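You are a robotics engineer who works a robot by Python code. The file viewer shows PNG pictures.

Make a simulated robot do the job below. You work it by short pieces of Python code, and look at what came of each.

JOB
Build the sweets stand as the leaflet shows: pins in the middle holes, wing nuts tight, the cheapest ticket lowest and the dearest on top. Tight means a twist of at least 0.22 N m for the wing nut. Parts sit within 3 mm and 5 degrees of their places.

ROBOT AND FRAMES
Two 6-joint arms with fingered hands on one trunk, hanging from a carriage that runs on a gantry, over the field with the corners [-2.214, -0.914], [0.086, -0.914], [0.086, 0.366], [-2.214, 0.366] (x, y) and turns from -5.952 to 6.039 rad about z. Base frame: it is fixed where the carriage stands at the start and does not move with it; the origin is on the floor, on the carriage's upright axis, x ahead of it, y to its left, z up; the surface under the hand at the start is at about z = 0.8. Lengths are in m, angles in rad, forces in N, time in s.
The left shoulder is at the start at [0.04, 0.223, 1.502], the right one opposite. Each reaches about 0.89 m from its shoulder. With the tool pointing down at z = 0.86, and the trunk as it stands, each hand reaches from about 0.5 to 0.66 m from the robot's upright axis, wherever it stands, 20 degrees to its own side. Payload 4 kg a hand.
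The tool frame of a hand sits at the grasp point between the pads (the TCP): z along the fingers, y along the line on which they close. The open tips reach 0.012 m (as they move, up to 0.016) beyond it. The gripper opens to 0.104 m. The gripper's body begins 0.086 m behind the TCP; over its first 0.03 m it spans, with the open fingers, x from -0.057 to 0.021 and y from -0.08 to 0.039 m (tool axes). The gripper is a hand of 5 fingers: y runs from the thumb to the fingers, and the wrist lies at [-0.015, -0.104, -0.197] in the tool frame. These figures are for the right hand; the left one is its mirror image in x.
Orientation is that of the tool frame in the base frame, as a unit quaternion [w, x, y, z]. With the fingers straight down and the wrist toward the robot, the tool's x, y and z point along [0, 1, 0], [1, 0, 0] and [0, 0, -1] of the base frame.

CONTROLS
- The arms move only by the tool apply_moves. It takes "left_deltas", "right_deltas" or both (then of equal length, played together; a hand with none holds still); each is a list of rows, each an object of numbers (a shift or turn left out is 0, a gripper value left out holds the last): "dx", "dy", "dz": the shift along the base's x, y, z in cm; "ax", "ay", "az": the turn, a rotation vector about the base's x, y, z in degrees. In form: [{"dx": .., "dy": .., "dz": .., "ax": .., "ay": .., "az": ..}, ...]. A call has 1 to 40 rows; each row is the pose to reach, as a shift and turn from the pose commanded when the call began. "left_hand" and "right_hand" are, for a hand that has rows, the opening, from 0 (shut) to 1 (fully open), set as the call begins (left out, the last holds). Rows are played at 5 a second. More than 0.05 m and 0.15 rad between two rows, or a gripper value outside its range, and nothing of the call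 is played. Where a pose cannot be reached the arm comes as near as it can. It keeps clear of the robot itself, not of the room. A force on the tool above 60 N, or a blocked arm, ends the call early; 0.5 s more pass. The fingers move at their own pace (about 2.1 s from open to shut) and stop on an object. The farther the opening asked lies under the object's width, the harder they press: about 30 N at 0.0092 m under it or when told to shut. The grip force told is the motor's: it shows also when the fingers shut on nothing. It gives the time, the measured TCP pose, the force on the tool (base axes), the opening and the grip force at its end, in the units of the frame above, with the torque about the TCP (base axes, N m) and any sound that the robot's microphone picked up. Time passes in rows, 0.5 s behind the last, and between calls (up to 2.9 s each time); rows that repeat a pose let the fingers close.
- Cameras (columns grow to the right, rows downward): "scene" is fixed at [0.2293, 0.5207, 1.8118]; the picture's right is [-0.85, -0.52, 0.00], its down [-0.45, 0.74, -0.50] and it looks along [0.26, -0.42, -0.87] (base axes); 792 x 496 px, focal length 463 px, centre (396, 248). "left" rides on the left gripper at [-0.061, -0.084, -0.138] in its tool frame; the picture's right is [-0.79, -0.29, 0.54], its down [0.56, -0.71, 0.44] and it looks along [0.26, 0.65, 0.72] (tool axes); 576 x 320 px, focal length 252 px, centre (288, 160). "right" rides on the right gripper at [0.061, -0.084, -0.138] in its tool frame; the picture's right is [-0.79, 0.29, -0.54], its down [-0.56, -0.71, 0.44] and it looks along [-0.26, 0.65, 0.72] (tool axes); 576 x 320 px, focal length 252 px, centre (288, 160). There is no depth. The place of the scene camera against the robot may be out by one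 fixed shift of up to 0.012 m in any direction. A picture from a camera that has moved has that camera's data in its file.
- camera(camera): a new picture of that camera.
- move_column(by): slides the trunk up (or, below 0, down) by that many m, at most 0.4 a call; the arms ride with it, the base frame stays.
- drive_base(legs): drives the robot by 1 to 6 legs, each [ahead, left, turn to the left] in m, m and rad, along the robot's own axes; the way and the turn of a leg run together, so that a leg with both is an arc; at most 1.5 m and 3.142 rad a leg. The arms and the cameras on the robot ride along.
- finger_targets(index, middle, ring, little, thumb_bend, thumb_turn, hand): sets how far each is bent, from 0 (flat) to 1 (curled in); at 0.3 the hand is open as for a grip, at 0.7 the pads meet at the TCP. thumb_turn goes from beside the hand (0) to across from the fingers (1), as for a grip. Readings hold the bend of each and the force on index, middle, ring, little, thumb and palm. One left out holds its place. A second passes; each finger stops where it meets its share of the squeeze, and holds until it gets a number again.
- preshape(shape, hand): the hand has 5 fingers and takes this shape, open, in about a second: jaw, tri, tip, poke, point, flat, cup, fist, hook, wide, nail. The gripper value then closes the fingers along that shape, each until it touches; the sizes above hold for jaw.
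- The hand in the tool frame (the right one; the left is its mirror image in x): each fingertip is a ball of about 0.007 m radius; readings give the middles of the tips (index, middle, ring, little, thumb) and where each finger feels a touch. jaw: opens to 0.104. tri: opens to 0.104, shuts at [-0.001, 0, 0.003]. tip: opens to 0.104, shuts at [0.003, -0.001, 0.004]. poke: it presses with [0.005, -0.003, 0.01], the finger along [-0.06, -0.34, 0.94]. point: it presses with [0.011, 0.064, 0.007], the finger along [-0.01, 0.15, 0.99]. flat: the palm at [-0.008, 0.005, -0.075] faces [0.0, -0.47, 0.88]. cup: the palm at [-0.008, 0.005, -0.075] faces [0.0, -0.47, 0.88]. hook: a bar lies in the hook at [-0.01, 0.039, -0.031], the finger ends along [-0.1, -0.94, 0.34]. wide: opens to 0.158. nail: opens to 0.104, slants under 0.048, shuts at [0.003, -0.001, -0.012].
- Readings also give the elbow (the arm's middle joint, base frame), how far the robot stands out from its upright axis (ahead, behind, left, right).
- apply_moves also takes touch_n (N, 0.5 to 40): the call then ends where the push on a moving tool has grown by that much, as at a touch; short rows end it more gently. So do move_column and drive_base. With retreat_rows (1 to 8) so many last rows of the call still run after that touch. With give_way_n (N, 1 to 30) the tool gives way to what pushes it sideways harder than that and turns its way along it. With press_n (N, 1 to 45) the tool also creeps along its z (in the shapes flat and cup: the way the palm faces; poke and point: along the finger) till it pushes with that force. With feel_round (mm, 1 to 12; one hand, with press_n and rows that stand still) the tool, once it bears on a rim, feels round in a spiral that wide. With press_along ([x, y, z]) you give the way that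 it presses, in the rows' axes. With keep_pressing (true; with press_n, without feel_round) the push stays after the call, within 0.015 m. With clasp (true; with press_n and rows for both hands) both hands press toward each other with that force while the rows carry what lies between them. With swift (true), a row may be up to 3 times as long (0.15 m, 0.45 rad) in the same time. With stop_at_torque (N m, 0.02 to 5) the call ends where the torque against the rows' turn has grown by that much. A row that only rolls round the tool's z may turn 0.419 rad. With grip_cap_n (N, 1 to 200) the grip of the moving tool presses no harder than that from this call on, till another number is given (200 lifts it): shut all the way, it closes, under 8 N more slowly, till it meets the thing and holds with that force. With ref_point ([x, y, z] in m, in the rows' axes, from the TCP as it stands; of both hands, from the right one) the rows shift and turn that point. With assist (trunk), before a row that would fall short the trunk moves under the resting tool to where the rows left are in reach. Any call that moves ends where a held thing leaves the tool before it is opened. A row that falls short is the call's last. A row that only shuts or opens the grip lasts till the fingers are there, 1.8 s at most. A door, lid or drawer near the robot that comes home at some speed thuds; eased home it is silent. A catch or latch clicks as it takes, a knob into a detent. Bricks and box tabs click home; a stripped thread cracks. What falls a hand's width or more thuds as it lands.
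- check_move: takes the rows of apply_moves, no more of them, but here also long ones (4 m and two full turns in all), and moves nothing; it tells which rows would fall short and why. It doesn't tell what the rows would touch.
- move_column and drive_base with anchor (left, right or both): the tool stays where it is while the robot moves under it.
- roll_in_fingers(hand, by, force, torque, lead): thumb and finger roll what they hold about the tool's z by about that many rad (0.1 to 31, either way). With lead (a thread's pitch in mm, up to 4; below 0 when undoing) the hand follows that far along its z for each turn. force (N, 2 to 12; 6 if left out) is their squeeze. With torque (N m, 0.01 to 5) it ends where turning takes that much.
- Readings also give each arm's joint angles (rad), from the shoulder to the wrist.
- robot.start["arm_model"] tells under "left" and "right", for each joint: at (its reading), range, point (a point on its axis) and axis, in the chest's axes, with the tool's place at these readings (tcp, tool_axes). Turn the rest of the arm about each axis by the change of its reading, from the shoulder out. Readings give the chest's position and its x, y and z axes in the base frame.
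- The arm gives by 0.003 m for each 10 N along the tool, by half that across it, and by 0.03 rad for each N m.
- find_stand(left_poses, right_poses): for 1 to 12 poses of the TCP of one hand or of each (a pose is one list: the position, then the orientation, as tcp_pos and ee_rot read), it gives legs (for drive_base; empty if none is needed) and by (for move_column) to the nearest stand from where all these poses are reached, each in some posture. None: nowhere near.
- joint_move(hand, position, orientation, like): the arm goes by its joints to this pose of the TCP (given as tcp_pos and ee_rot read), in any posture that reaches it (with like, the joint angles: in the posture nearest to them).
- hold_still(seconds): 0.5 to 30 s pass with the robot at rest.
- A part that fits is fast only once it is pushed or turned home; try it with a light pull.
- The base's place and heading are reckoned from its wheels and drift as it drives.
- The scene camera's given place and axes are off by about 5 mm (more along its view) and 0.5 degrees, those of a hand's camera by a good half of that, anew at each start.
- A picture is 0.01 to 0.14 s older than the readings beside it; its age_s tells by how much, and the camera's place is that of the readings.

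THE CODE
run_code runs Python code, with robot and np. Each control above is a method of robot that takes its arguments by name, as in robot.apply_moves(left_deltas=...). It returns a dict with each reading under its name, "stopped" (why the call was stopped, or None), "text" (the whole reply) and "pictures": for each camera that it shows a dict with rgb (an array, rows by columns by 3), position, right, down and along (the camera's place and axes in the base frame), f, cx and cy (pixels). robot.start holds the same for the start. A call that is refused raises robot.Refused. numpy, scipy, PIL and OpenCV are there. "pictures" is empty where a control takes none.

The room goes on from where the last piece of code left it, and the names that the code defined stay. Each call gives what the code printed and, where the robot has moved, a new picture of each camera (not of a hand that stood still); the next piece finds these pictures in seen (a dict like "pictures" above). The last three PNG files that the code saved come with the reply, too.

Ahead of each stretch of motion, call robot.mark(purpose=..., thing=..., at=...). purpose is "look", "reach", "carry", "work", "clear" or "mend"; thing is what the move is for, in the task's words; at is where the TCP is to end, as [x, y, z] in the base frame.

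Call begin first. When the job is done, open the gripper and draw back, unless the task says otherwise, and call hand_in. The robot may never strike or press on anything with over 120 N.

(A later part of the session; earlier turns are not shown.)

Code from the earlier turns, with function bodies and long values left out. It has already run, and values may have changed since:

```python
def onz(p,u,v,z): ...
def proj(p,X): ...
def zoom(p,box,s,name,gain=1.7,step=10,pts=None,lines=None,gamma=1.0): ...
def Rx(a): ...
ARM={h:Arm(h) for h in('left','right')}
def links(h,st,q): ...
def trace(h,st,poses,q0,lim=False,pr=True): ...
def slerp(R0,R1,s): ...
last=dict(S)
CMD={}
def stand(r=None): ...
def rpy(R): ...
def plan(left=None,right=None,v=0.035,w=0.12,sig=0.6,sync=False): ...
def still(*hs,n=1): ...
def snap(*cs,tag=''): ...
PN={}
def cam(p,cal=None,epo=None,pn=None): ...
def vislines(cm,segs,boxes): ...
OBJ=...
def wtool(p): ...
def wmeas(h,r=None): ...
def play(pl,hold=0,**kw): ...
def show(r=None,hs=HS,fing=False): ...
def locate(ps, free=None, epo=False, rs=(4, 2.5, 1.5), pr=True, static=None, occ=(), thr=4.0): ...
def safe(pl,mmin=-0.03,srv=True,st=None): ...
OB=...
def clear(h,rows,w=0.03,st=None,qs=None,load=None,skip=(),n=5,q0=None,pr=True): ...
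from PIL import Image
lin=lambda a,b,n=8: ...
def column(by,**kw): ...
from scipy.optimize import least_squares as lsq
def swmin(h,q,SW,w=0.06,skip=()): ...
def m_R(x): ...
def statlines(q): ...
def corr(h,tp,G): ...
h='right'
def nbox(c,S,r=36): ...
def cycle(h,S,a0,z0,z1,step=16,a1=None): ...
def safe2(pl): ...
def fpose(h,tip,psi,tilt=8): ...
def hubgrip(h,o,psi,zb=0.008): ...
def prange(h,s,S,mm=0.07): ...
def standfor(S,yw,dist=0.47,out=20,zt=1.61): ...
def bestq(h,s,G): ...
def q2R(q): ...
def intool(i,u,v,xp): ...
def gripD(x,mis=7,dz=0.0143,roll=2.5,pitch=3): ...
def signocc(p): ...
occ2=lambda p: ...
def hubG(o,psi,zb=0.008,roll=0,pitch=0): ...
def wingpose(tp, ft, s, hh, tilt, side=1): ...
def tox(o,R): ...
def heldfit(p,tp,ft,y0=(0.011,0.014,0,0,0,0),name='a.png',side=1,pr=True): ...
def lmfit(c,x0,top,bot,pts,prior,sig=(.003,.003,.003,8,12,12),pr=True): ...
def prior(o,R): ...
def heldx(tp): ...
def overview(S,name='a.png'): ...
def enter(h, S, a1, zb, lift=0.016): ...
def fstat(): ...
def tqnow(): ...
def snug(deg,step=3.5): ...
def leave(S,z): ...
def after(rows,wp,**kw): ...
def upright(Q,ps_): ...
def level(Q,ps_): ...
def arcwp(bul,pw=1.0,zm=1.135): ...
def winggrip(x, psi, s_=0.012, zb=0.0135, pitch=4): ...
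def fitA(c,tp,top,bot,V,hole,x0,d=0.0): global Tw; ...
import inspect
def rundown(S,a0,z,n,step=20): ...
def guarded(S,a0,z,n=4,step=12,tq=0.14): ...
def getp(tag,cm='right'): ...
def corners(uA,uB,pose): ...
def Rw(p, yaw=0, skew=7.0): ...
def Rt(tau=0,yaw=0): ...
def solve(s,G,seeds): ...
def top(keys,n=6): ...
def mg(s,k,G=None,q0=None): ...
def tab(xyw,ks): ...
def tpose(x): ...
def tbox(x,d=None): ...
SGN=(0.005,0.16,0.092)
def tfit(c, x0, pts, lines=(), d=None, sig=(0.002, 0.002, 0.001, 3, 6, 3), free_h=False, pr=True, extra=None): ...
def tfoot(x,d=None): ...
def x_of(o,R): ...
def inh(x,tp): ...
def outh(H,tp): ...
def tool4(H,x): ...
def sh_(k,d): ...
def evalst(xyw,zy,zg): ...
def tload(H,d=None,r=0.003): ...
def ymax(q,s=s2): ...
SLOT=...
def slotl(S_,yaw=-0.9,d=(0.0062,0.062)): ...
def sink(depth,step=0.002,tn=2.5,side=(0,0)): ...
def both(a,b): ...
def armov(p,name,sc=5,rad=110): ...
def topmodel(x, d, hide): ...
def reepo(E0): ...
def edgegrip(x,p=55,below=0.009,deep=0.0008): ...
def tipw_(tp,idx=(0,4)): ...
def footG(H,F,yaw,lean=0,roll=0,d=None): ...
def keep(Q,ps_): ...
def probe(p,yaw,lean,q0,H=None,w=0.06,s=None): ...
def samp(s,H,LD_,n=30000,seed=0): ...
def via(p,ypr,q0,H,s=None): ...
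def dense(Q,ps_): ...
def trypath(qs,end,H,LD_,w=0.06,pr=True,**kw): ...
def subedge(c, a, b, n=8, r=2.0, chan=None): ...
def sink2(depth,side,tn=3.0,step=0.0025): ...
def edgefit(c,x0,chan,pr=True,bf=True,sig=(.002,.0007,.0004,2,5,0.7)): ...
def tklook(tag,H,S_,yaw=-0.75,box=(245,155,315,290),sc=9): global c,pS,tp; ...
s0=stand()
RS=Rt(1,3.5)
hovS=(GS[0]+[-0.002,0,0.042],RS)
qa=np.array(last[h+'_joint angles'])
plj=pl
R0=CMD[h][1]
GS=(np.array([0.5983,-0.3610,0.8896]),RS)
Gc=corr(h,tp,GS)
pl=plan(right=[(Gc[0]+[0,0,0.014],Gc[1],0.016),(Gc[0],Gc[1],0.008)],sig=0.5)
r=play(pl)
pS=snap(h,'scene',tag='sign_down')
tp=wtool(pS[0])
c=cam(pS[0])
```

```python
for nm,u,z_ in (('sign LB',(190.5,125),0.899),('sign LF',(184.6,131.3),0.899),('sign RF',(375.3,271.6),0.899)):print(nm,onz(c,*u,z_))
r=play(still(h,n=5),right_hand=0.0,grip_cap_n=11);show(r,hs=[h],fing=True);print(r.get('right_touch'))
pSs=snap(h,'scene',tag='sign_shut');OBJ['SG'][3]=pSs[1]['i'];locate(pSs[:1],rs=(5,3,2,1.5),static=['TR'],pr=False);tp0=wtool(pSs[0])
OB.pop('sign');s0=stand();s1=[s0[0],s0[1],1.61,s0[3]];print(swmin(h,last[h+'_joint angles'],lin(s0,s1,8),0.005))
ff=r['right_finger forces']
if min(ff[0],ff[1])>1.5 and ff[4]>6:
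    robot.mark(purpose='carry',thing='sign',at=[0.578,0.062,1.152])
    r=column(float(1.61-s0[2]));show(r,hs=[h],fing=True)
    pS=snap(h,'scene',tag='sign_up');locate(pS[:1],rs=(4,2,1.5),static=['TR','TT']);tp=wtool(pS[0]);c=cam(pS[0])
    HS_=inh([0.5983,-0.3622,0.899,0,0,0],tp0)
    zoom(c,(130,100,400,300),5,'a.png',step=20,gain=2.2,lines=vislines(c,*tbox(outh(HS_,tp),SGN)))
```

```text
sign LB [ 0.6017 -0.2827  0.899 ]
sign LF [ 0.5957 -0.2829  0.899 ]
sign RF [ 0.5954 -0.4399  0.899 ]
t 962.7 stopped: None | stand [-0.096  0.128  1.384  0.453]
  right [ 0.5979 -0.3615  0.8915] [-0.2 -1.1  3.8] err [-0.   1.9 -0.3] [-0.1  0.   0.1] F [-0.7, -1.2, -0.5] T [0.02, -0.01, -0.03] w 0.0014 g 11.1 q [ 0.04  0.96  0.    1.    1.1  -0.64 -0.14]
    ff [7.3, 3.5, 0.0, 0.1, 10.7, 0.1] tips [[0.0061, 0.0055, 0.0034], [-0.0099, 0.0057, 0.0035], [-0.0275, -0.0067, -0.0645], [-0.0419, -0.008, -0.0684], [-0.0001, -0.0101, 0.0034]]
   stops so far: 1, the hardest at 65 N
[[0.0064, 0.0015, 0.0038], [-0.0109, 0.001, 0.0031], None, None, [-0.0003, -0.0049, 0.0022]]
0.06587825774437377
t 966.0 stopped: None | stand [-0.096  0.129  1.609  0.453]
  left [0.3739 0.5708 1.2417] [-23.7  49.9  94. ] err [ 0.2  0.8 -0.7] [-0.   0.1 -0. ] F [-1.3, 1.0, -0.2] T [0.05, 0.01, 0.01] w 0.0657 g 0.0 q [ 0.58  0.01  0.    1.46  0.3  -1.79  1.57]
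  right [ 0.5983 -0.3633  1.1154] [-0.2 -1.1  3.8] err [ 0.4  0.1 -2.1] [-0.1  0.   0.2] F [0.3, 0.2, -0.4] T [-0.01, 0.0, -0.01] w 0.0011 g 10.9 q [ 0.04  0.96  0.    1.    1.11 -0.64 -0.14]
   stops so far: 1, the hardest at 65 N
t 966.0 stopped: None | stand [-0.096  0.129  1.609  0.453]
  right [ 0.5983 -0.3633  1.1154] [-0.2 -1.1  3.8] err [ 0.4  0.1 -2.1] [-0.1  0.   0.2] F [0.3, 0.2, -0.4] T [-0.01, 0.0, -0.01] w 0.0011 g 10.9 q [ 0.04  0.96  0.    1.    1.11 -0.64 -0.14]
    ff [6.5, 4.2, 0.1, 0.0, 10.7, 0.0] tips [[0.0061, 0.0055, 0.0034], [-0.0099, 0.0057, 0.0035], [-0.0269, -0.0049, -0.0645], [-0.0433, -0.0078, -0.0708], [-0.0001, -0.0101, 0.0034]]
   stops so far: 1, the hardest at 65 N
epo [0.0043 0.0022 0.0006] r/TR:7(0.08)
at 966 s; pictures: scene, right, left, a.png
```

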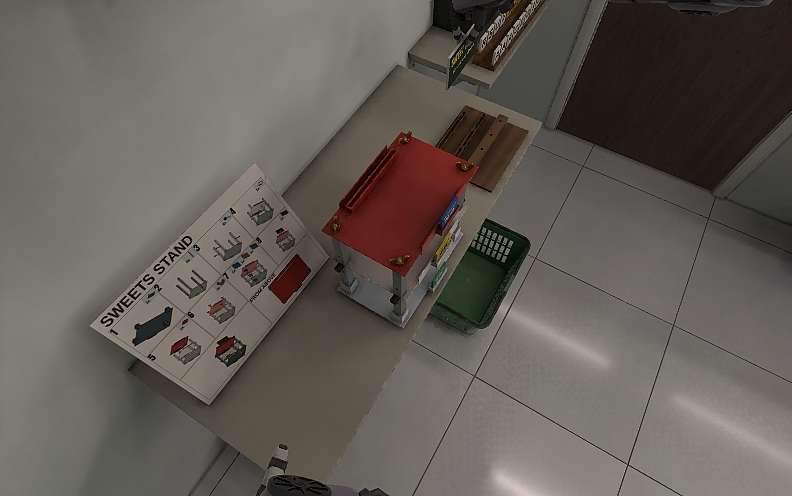

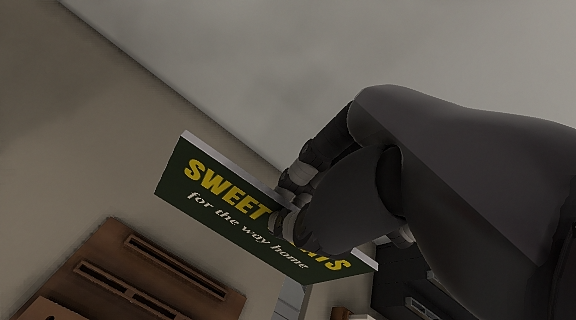

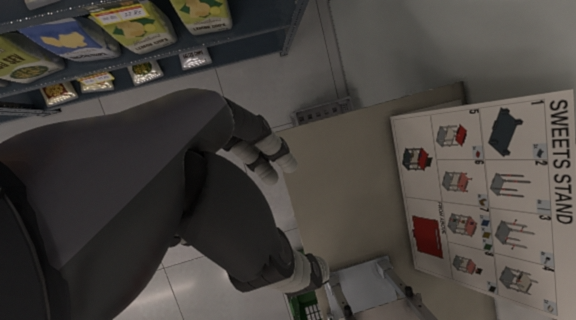

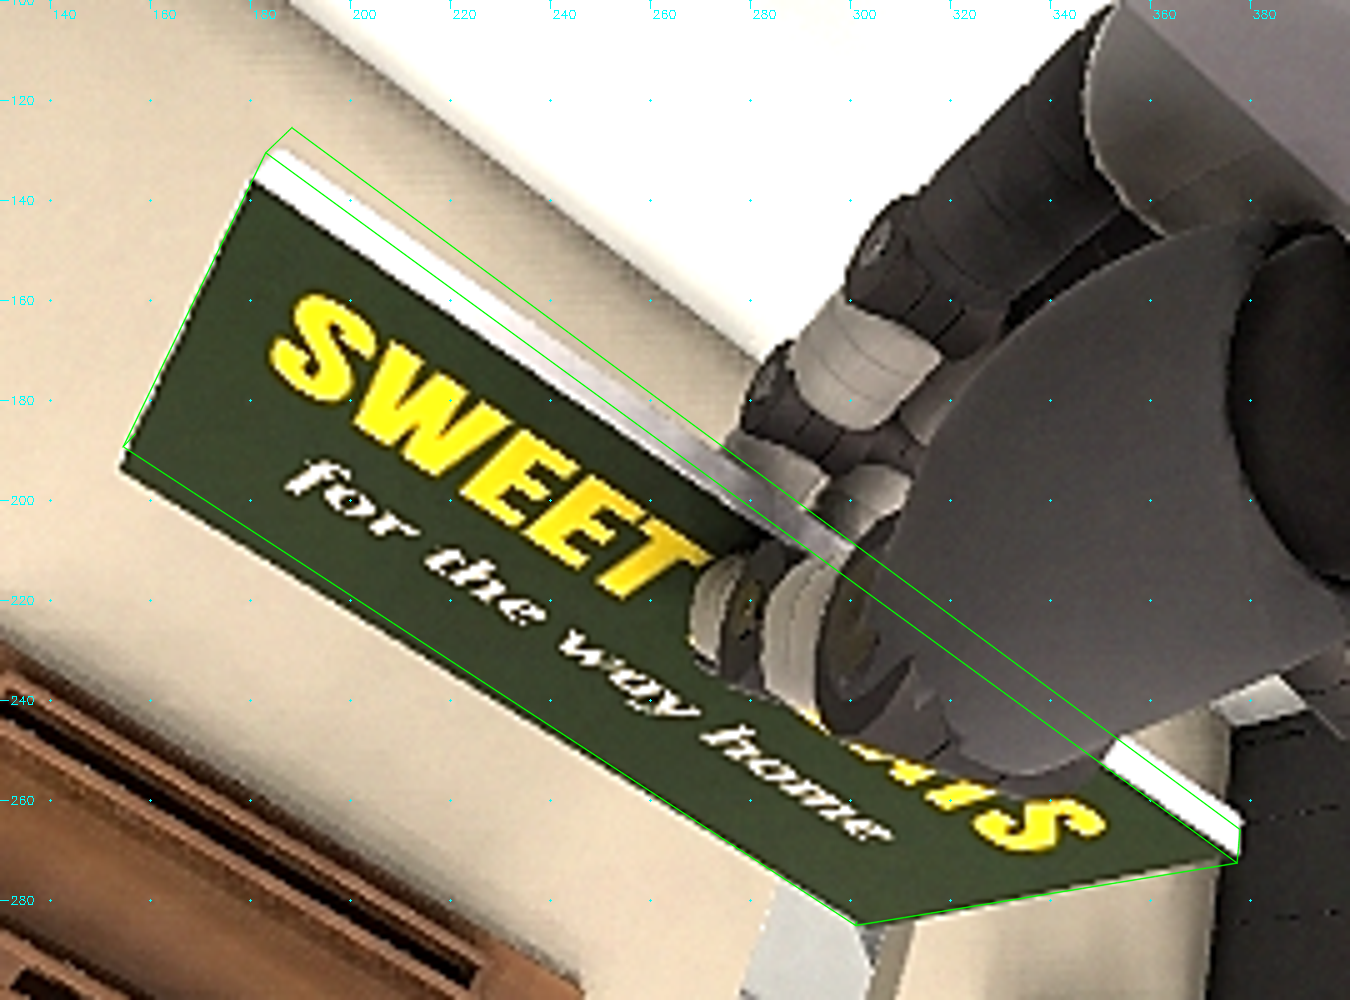

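```python
def tiles(c,us,r=10,sc=18,gain=2.0):return np.hstack([zoom(c,(u-r,v-r,u+r,v+r),sc,None,step=5,gain=gain) for u,v in us])
cD=cam(getp('sign_down'))
Image.fromarray(np.vstack([tiles(c,[(184,134),(156,191),(302,283),(374,268)]),tiles(cD,[(187,129),(160,181),(313,283),(374,268)])])).save('a.png')
```

```text
at 966 s; pictures: a.png
```

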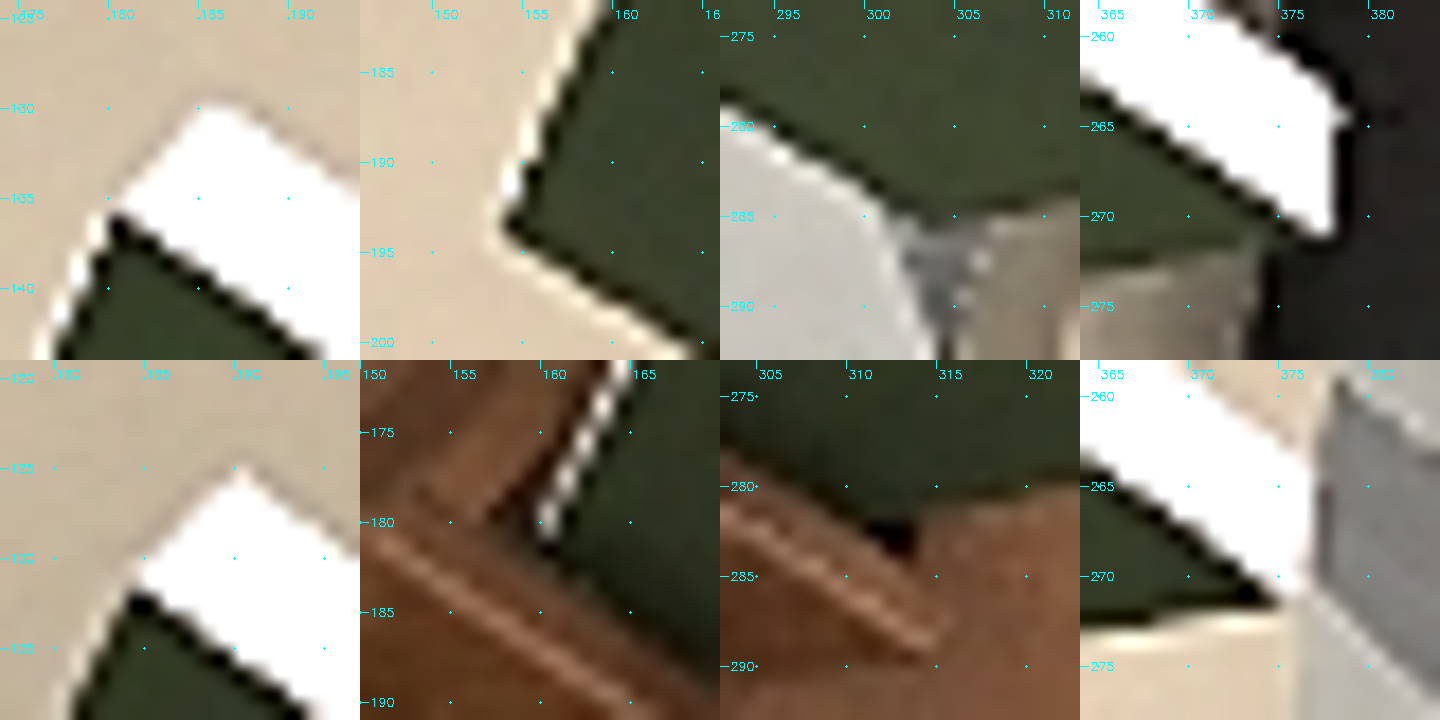

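```python
def sfit(c,tp,x0,pts,lines=(),free=False,d=None,pr=True):
    d0=np.array(d or SGN,float);x0=np.array(x0,float);sig=np.array([.003,.003,.003,4,6,3]);sd=np.array([0.0005,0.004,0.004])*(1 if free else 1e-4)
    def V(x,dd,a):o,R=tpose(x);return o+R@np.array([a[0]*dd[0]/2,a[1]*dd[1]/2,-a[2]*dd[2]])
    def res(zz):
        x=x0+zz[:6]*sig;dd=d0+zz[6:]*sd;out=[];o,R=tpose(x)
        for a,u in pts:out+=list((proj(c,V(x,dd,a))-u)/0.4)
        for a,b,U_ in lines:
            A,B=proj(c,V(x,dd,a)),proj(c,V(x,dd,b));t=(B-A)/np.linalg.norm(B-A);out+=[((np.array(u)-A)@[t[1],-t[0]])/0.35 for u in U_]
        return np.r_[out,(tp[0]+tp[1]@np.array([-0.001,-0.0014,0.003])-o)@R[:,0]/0.0005,zz]
    s=lsq(res,np.zeros(9),x_scale=1.0,jac='3-point');x=x0+s.x[:6]*sig;dd=d0+s.x[6:]*sd
    if pr:print(np.round(x,4),'+-',np.round(np.sqrt(np.diag(np.linalg.inv(s.jac.T@s.jac)))[:6]*sig,4),'dims',np.round(dd,4),'cost %.1f'%s.cost,np.round(s.fun,1))
    return x,dd
SGN=(0.006,0.159,0.091)
pts=[((1,1,0),(186.0,129.2)),((-1,1,0),(180.2,135.3)),((-1,1,1),(153.5,194.0)),((-1,-1,1),(303.0,285.5)),((-1,-1,0),(378.0,271.2)),((1,-1,0),(378.3,263.5))]
xs,dd=sfit(c,tp,outh(HS_,tp),pts,free=True)
print(tfoot(xs,tuple(dd)))
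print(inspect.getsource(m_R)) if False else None
# the slot, from the picture taken over the top holder
for tg in ('blue_done','blue_over','nuts_done'):
    pp=getp(tg);cc=cam(pp);u=proj(cc,np.array([0.5784,0.0611,1.085]));print(tg,u)
pp=getp('blue_done');cc=cam(pp)
zoom(cc,(190,60,330,170),10,'a.png',step=10,gain=2.4)
```

```text
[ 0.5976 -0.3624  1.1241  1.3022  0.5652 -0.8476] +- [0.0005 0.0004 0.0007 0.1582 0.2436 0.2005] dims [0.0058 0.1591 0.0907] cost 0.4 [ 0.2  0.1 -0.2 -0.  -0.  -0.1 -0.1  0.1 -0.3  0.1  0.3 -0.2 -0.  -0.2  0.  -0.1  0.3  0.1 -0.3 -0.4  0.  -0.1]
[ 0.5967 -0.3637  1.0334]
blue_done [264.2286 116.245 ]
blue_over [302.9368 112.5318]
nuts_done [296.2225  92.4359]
at 966 s; pictures: a.png
```

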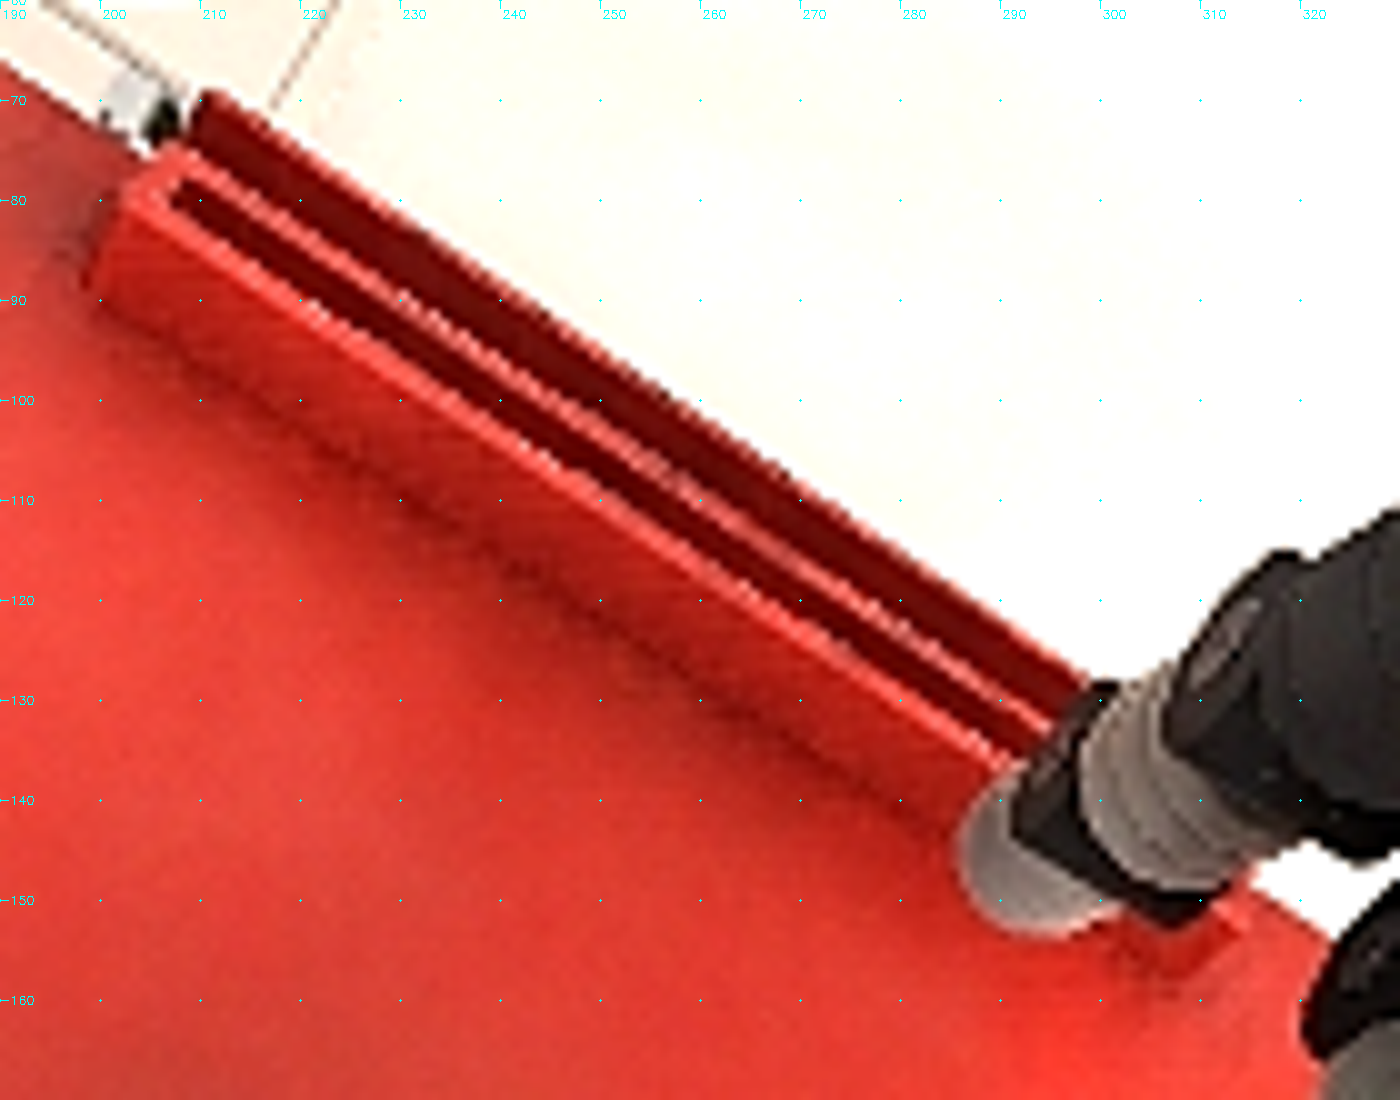

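```python
SGN=(0.006,0.1595,0.0907);xs,_=sfit(c,tp,outh(HS_,tp),pts);HS_=inh(xs,tp)
SLOT['sign']=np.array([0.5788,0.0605,1.085]);LS=tload(HS_,SGN,0.004)
Gh=footG(HS_,SLOT['sign']+[0,0,0.025],-1.0,d=SGN);print(Gh[0],rpy(Gh[1]))
s0=stand();p0,R0=CMD[h]
pl=plan(right=[(np.array([0.592,-0.31,1.175]),slerp(R0,Gh[1],0.3)),(np.array([0.585,-0.2,1.205]),slerp(R0,Gh[1],0.6)),(Gh[0]+[0,-0.04,0.012],Gh[1]),(Gh[0],Gh[1],0.015)],v=0.03,w=0.1,sig=1.0)
try:safe(pl)
except RuntimeError as e:print(e)
clear(h,pl[h],0.005,load=LS,n=7)
print(np.round(trace(h,s0,pl[h],last[h+'_joint angles'],pr=False)[::2],2))
```

```text
[ 0.5978 -0.3626  1.1238  1.3277  0.5584 -0.8061] +- [0.0002 0.0002 0.0003 0.1497 0.1828 0.1813] dims [0.006  0.1595 0.0907] cost 0.8 [ 0.4 -0.1 -0.4  0.2 -0.2 -0.2  0.2  0.1 -0.3  0.4  0.3 -0.4 -0.5 -0.2 -0.  -0.2  0.3  0.1 -0.3 -0.  -0.   0. ]
[0.5798 0.0607 1.1929] [ 0.6 -1.8  1.5]
  right 21 rows m 0.32 |q6| 0.65 dq 0.17 end [ 0.32  0.12  0.    1.61 -0.15 -1.3   0.42]
  clear right redTs-load15 25mm@20; nutFR-load3 28mm@16; redTb-load43 30mm@20; nutFL-load43 35mm@20; post1-1-load3 36mm@16; redT-load15 40mm@20; post11-load43 47mm@20
[[ 0.06  0.96  0.    1.    1.1  -0.65 -0.14]
 [-0.04  1.    0.    1.15  1.02 -0.65  0.05]
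 [-0.18  1.08  0.    1.4   0.87 -0.67  0.38]
 [-0.18  1.06  0.    1.57  0.71 -0.78  0.58]
 [-0.09  0.93  0.    1.68  0.56 -0.96  0.62]
 [ 0.03  0.74  0.    1.73  0.4  -1.14  0.58]
 [ 0.14  0.53  0.    1.74  0.23 -1.26  0.52]
 [ 0.23  0.33  0.    1.71  0.05 -1.32  0.46]
 [ 0.29  0.2   0.    1.66 -0.07 -1.32  0.43]
 [ 0.31  0.13  0.    1.61 -0.14 -1.3   0.42]
 [ 0.32  0.12  0.    1.61 -0.15 -1.3   0.42]]
at 966 s; pictures: scene
```

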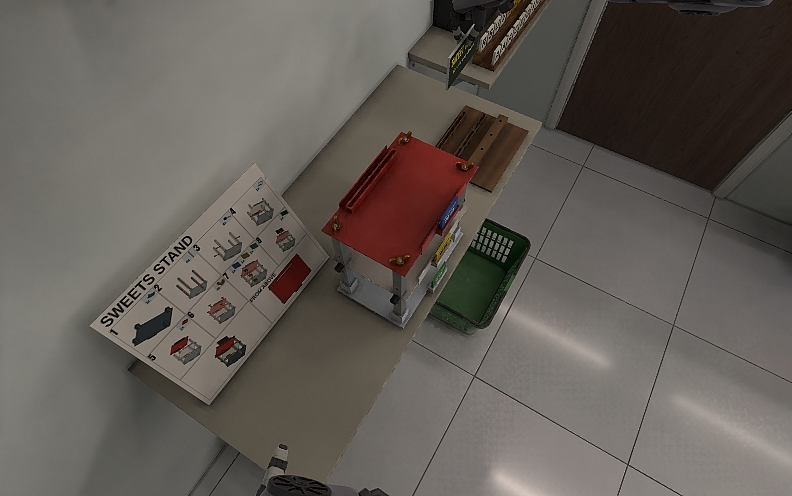

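```python
r=play(pl);show(r,hs=[h],fing=True)
pS=snap(h,'scene',tag='sign_over');locate(pS[:1],rs=(5,3,2,1.5),static=['TT','B','SHs'],occ=tbox(outh(HS_,wmeas(h)),SGN)[1]);tp=wtool(pS[0]);c=cam(pS[0]);print(tp[0],PN.get(pS[0]['i']),tfoot(outh(HS_,tp),SGN))
SD=(0.0073,0.162)
zoom(c,(120,110,400,320),5,'a.png',step=20,gain=2.2,lines=vislines(c,*tbox(outh(HS_,tp),SGN))+slotl(SLOT['sign'],-1.0,SD))
zoom(c,(120,170,320,320),7,'b.png',step=10,gain=2.2)
```

```text
t 970.5 stopped: None | stand [-0.096  0.129  1.609  0.453]
  right [0.5804 0.062  1.1921] [ 0.6 -1.8  1.5] err [ 0.5  1.3 -0.8] [ 0.1 -0.   0. ] F [0.1, 0.3, 0.1] T [0.0, -0.02, -0.02] w 0.0005 g 11.3 q [ 0.3   0.12  0.    1.62 -0.15 -1.3   0.43]
    ff [6.7, 3.6, 0.0, 0.0, 10.4, 0.0] tips [[0.0058, 0.0059, 0.0054], [-0.0103, 0.006, 0.0041], [-0.0267, -0.0039, -0.0654], [-0.0429, -0.0072, -0.0709], [-0.0001, -0.0101, 0.0034]]
   stops so far: 1, the hardest at 65 N
epo [0.0043 0.0022 0.0006] r/TT:49(0.27)
[0.5796 0.0617 1.1914] [-0.0004 -0.0008 -0.0001 -0.0003 -0.     -0.001 ] [0.5786 0.0616 1.1085]
at 970 s; pictures: scene, right, a.png, b.png
```

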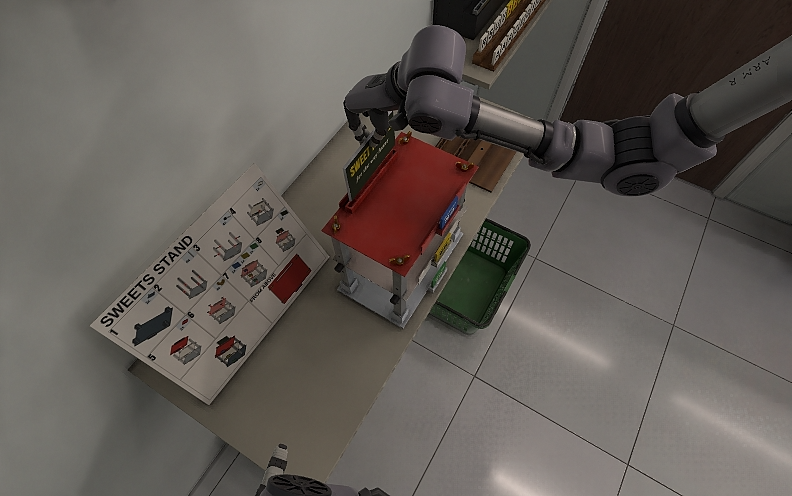

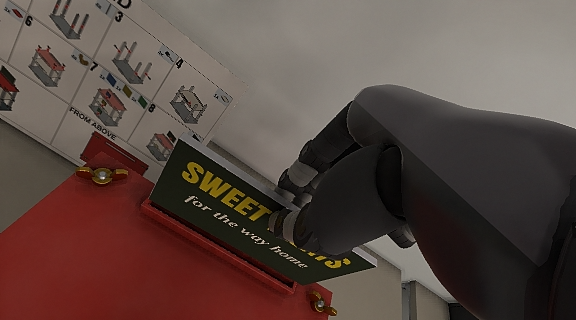

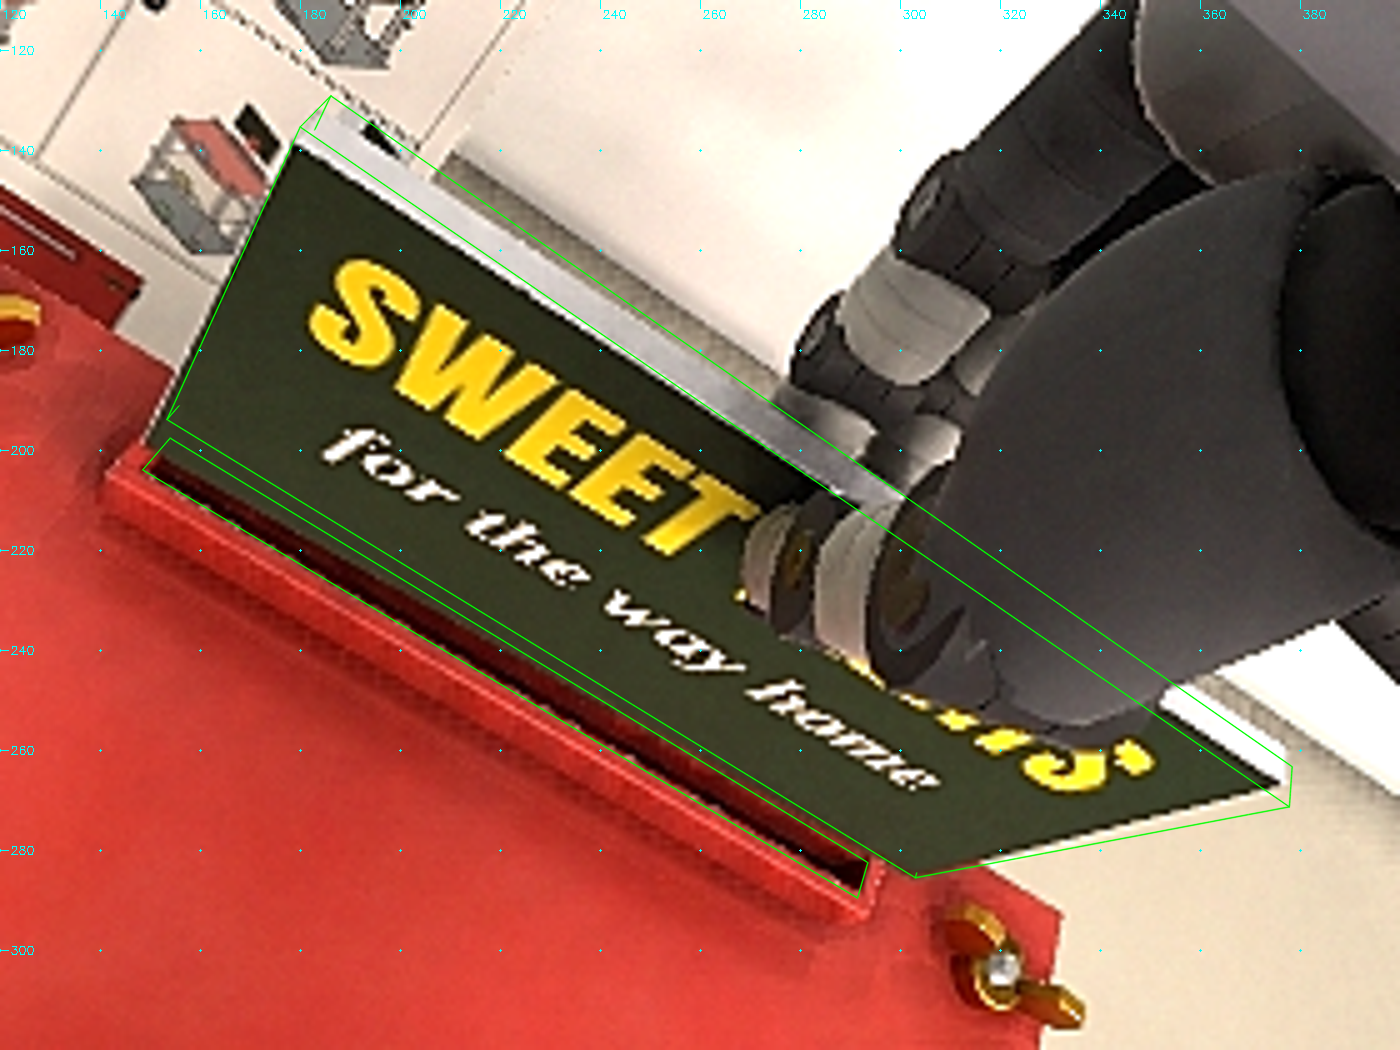

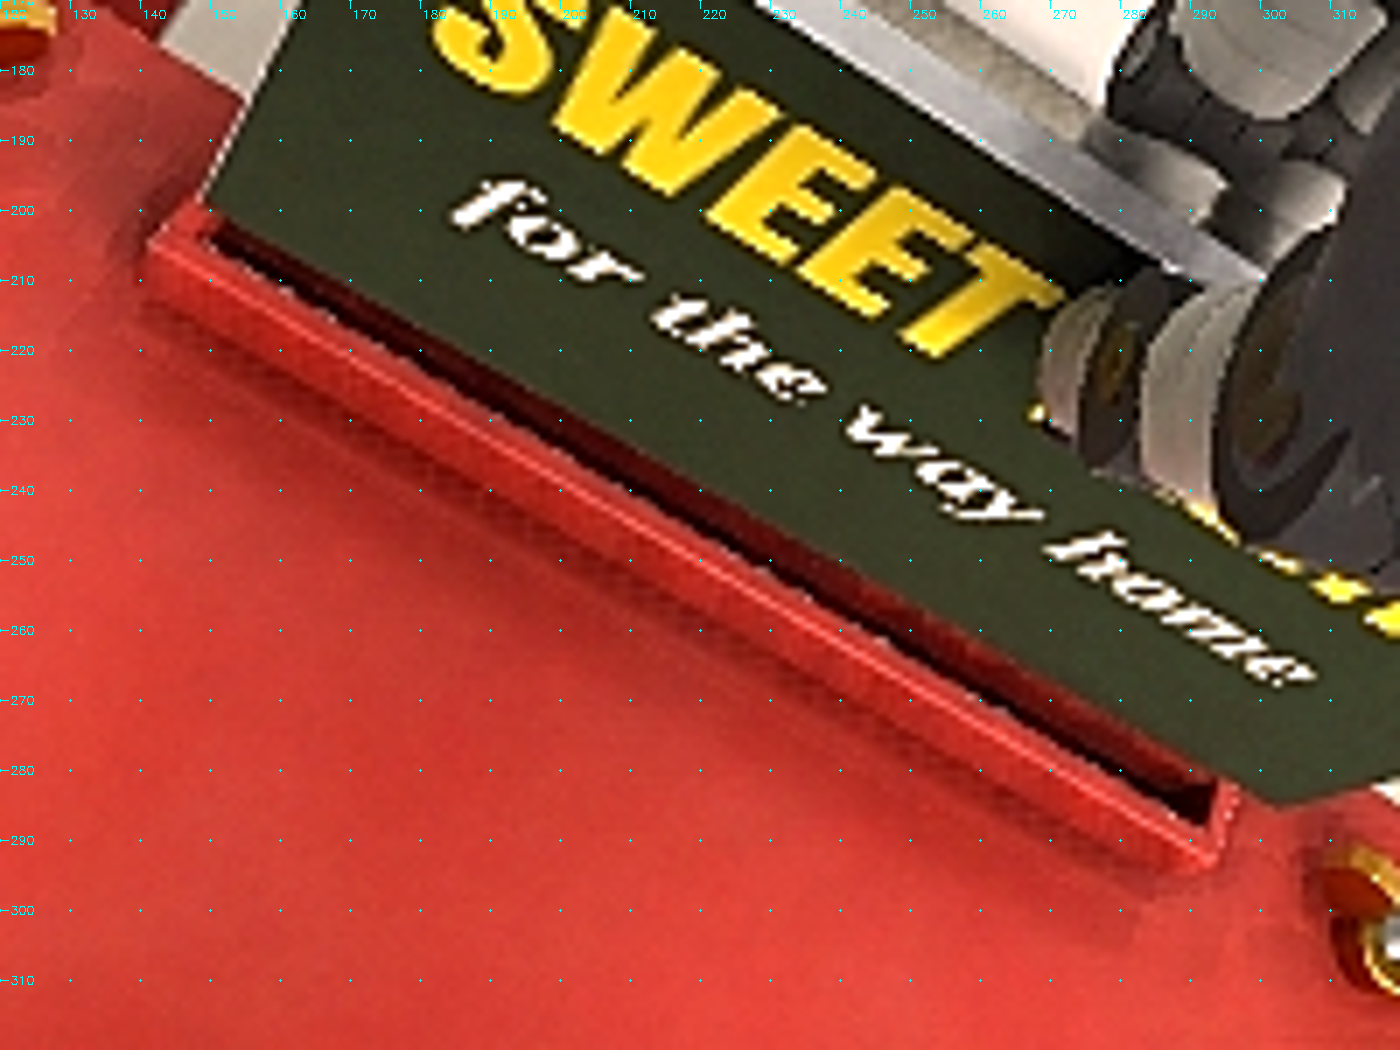

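```python
def signfit(c,tp,x0,rs=(6,2.0,1.2),pr=True,bottom=True):
    x=np.array(x0)
    for it,r_ in enumerate(rs):
        o,R=tpose(x);P=lambda a:proj(c,o+R@np.array([a[0]*SGN[0]/2,a[1]*SGN[1]/2,-a[2]*SGN[2]]))
        def E(a,b,t0,t1,n,chan=None,r=r_):A,B=P(a),P(b);return (a,b,subedge(c,A+(B-A)*t0,A+(B-A)*t1,n,r=r,chan=chan))
        ln=[E((-1,1,0),(-1,-1,0),0.03,0.42,7),E((-1,1,0),(-1,-1,0),0.9,0.97,2),E((-1,1,0),(-1,1,1),0.1,0.75,6),E((-1,-1,0),(-1,-1,1),0.12,0.75,6)]
        if bottom:ln.append(E((-1,1,1),(-1,-1,1),0.05,0.97,12,chan=[1,-1,0]))
        x,_=sfit(c,tp,x0,[],ln,pr=pr and it==len(rs)-1)
    return x
x1,_=sfit(c,tp,outh(HS_,tp),[((-1,1,0),(178.8,138.3)),((-1,1,1),(149.0,199.3)),((-1,-1,1),(303.0,285.7)),((-1,-1,0),(377.0,266.8))])
xs=signfit(c,tp,x1,rs=(1.5,1.0));print(tfoot(xs,SGN))
ef=subedge(c,(153,206.8),(288,285.6),12,r=1.5);Fq=np.array([onz(c,*u,1.085) for u in ef]);pf=np.polyfit(Fq[:,1],Fq[:,0],1);print(pf,np.degrees(-pf[0]),np.round((Fq[:,0]-np.polyval(pf,Fq[:,1]))*1000,2))
for u in [(148.6,204.3),(292.3,288.0),(293.6,282.5),(141,204.3),(293.5,293.2)]:print(onz(c,*u,1.085))
Image.fromarray(tiles(c,[(149,203),(294,286)],r=14,sc=24,gain=2.4)).save('a.png')
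cs=cam(pS[1]);u=proj(cs,tfoot(xs,SGN));zoom(cs,(u[0]-45,u[1]-55,u[0]+45,u[1]+50),11,'b.png',step=10,gain=2.2,lines=slotl(SLOT['sign'],-1.0,SD)+vislines(cs,*tbox(xs,SGN)))
```

```text
[0.5795 0.0611 1.1983 1.0068 2.2338 0.3415] +- [0.0002 0.0002 0.0004 0.1655 0.1986 0.1938] dims [0.006  0.1595 0.0907] cost 2.6 [-0.5  0.1  0.2  0.2 -1.1 -0.1  1.   0.4 -1.4  0.3 -0.1 -0.3  0.5  0.4  0.1 -0.  -0.  -0. ]
[0.5793 0.0609 1.1984 1.1384 2.2073 0.7093] +- [0.0002 0.0002 0.0003 0.1371 0.0933 0.2088] dims [0.006  0.1595 0.0907] cost 2.1 [ 0.4  0.   0.   0.   0.   0.  -0.3 -0.  -0.4 -0.1  0.3  0.3 -0.4 -0.1  0.3 -0.7 -0.3 -0.4  0.   0.4  0.7 -0.2  0.1  0.1  0.1  0.1 -0.3 -0.3  0.4  0.   0.4
  0.   0.  -1.2 -0.  -0.1  0.   0.  -0.   0.1 -0.  -0.  -0. ]
[0.5758 0.062  1.1077]
[0.01   0.5751] -0.571433369817155 [-0.09  0.07  0.12  0.06  0.   -0.06 -0.02 -0.2  -0.15  0.15  0.08  0.02]
[0.5764 0.1413 1.085 ]
[ 0.5755 -0.0208  1.085 ]
[ 0.5811 -0.0206  1.085 ]
[0.5731 0.1462 1.085 ]
[ 0.5716 -0.0238  1.085 ]
at 970 s; pictures: a.png, b.png
```

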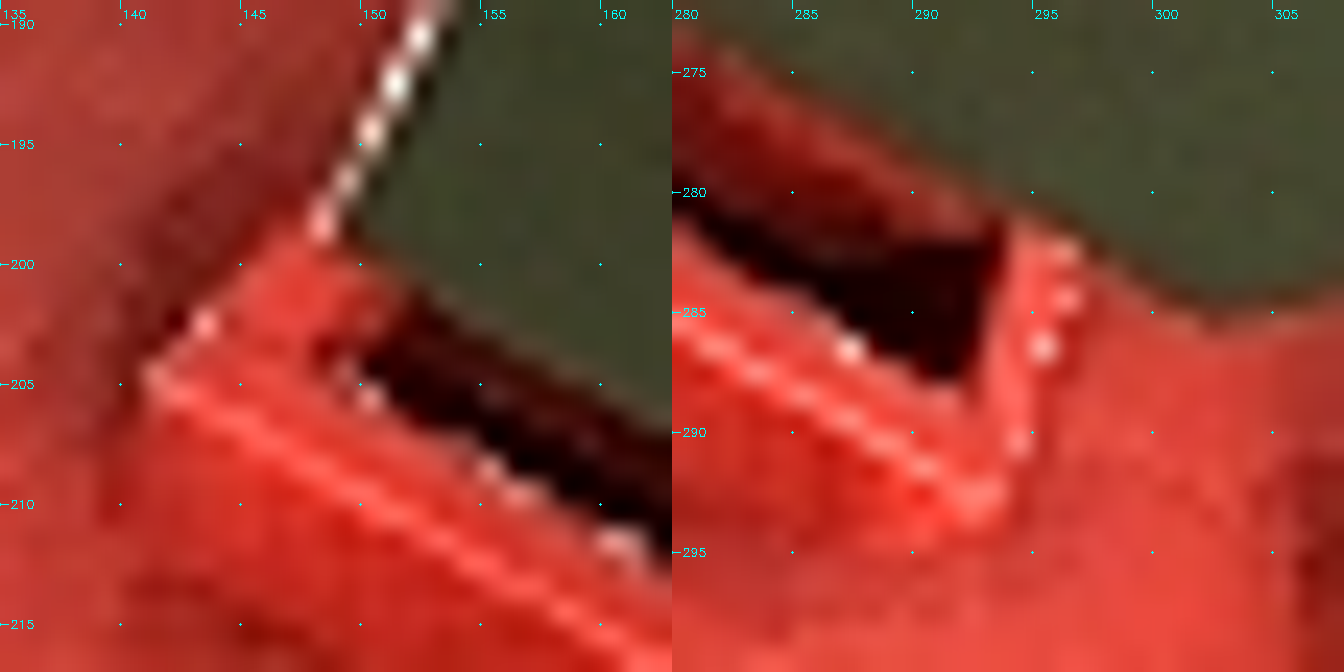

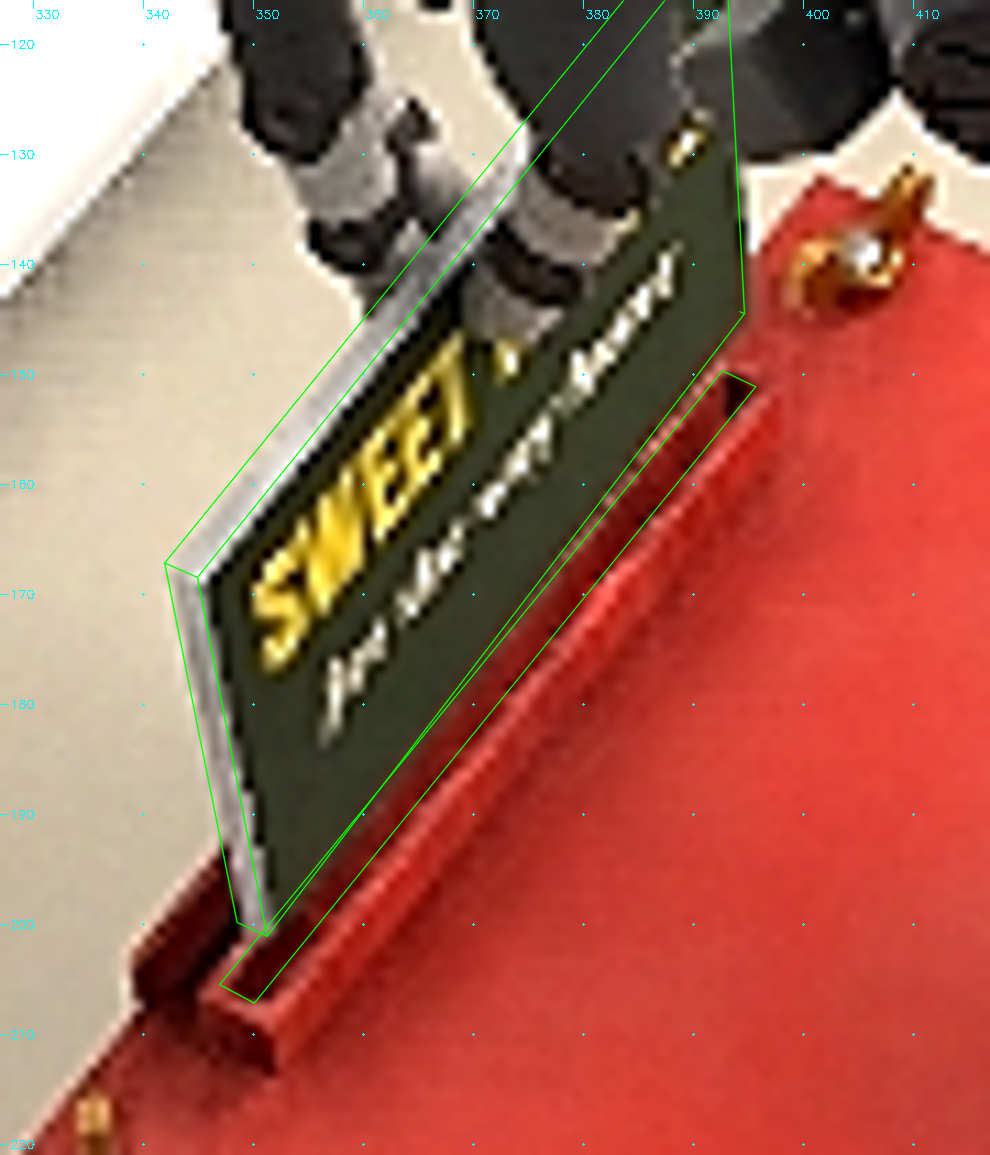

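```python
HS_=inh(xs,tp);SLOT['sign']=np.array([0.5793,0.0605,1.085]);YS=-0.65
G=footG(HS_,SLOT['sign']+[0,0,0.0065],YS,0,-2.5,d=SGN);Gc=corr(h,tp,G);print(G[0],rpy(G[1]))
pl=plan(right=[(Gc[0]+[0,0,0.006],Gc[1],0.006),(Gc[0],Gc[1],0.004)],w=0.03,sig=0.6);safe(pl)
r=play(pl);show(r,hs=[h],fing=True)
def signlook(tag,bottom=True,rs=(3,1.5,1.0)):
    global pS,tp,c,xs
    pS=snap(h,'scene',tag=tag);locate(pS[:1],rs=(3,2,1.5),static=['TT'],occ=tbox(outh(HS_,wmeas(h)),SGN)[1],pr=False);tp=wtool(pS[0]);c=cam(pS[0]);print(tp[0],PN.get(pS[0]['i']),'pred',tfoot(outh(HS_,tp),SGN),outh(HS_,tp)[3:])
    xs=signfit(c,tp,outh(HS_,tp),rs=rs,bottom=bottom);print('foot',tfoot(xs,SGN))
    zoom(c,(130,120,390,310),5.5,'a.png',step=20,gain=2.2,lines=vislines(c,*tbox(xs,SGN))+slotl(SLOT['sign'],YS,SD))
    o,R=tpose(xs);us=[tuple(np.round(proj(c,o+R@[-0.003,j*0.08,-SGN[2]])).astype(int)) for j in (1,0,-1)]
    Image.fromarray(tiles(c,us,r=12,sc=20,gain=2.4)).save('b.png')
signlook('sign_at')
```

```text
[0.5799 0.0649 1.1751] [-2.6 -3.9 -0.1]
  right 7 rows m 0.27 |q6| 1.22 dq 0.05 end [ 0.3   0.07  0.    1.55 -0.28 -1.22  0.45]
t 972.1 stopped: None | stand [-0.096  0.129  1.609  0.453]
  right [0.5805 0.066  1.1763] [-2.8 -3.7  0. ] err [ 0.3  2.1 -0.4] [-0.1  0.2  0.1] F [-0.4, 0.3, -0.1] T [-0.02, 0.01, 0.0] w 0.0005 g 11.1 q [ 0.29  0.07  0.    1.56 -0.28 -1.23  0.45]
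    ff [6.7, 3.7, 0.1, 0.1, 10.3, 0.0] tips [[0.0058, 0.0059, 0.0054], [-0.0103, 0.006, 0.0041], [-0.0267, -0.0039, -0.0654], [-0.0429, -0.0072, -0.0709], [-0.0001, -0.0101, 0.0034]]
   stops so far: 1, the hardest at 65 N
Traceback (most recent call last):
  File "code258", line 6, in <lambda>
    OBJ['TT']=['topS',RT.copy(),len(PICS)-3,10**6];MOD['topS']=lambda pose,d:m6(m_R,[*pose,TOPZ-0.8155,0,0],0.8155);DIMS['topS']=None
                                                                             ~~^^^^^^^^^^^^^^^^^^^^^^^^^^^^^^^^^^^^
  File "code31", line 4, in m6
    sg,bx=model([0,0,0]);R=Rz(x[2])@Ry(x[5])@Rx(x[4]);c=np.array([x[0],x[1],z0+x[3]]);o=np.array([0,0,z0])
          ~~~~~^^^^^^^^^
  File "code243", line 4, in m_R
    a=m_T(x[:3]);b=m_sh(x[:3],SD);return list(a[0])+list(b[0]),list(a[1])+list(b[1])
                   ~~~~^^^^^^^^^^
  File "code242", line 5, in m_sh
    xa,xb,hs,zt,wl=x;sg=[]
    ^^^^^^^^^^^^^^
ValueError: not enough values to unpack (expected 5, got 2)
at 972 s; pictures: scene, right
```

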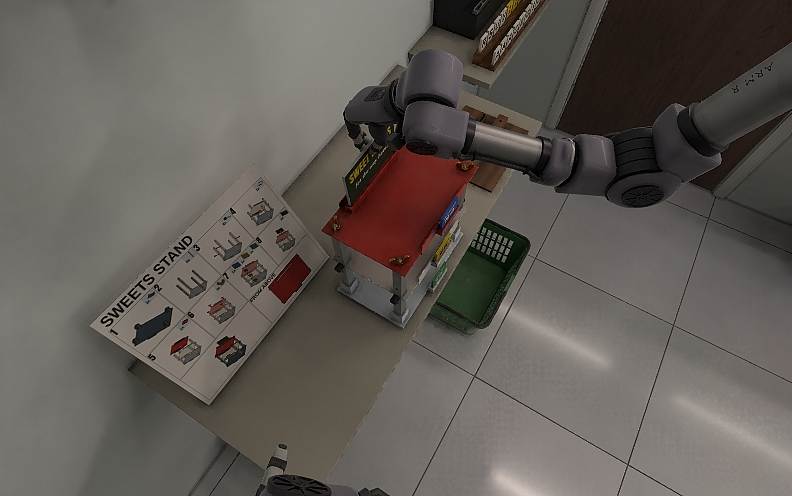

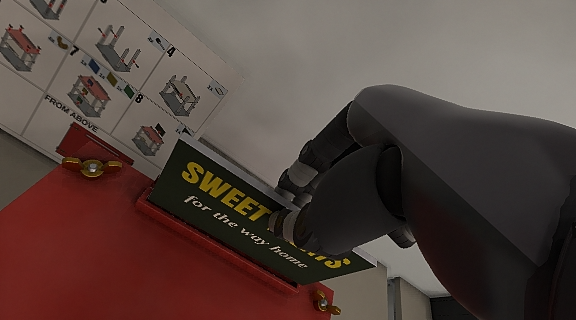

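```python
SLD=(0.0073,0.1625);SD=np.array([0.0626,0.078,0.084,0.8305,0.0042])
def signlook(tag,bottom=True,rs=(3,1.5,1.0)):
    global pS,tp,c,xs
    pS=snap(h,'scene',tag=tag);locate(pS[:1],rs=(3,2,1.5),static=['TT'],occ=tbox(outh(HS_,wmeas(h)),SGN)[1],pr=False);tp=wtool(pS[0]);c=cam(pS[0]);print(tp[0],PN.get(pS[0]['i']),'pred',tfoot(outh(HS_,tp),SGN),outh(HS_,tp)[3:])
    xs=signfit(c,tp,outh(HS_,tp),rs=rs,bottom=bottom);print('foot',tfoot(xs,SGN))
    zoom(c,(130,120,390,310),5.5,'a.png',step=20,gain=2.2,lines=vislines(c,*tbox(xs,SGN))+slotl(SLOT['sign'],YS,SLD))
    o,R=tpose(xs);us=[tuple(np.round(proj(c,o+R@[-0.003,j*0.08,-SGN[2]])).astype(int)) for j in (1,0,-1)]
    Image.fromarray(tiles(c,us,r=12,sc=20,gain=2.4)).save('b.png')
signlook('sign_at')
```

```text
[0.5796 0.0645 1.1757] [-0.0008 -0.0015 -0.0003 -0.0007  0.0002 -0.0008] pred [0.5787 0.0597 1.0921] [-0.5713  0.1367 -2.7561]
[ 0.578   0.0635  1.1843  0.5189  0.5642 -1.7395] +- [0.0002 0.0002 0.0003 0.1349 0.0916 0.1984] dims [0.006  0.1595 0.0907] cost 51.5 [ 1.3  0.9  0.6  1.   0.3 -0.  -0.4 -2.7 -2.6 -1.5 -0.2  0.5  1.1 -2.9  2.8 -1.2 -0.4  0.   0.8  0.8  1.3 -1.6 -2.3 -3.7 -3.6  2.2  2.2  2.3  2.3  1.3  1.4
  0.7  0.8  1.  -0.3 -0.2  0.6  0.3  0.1  0.3  0.   0.  -0. ]
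foot [0.5771 0.0607 1.0937]
at 972 s; pictures: a.png, b.png
```

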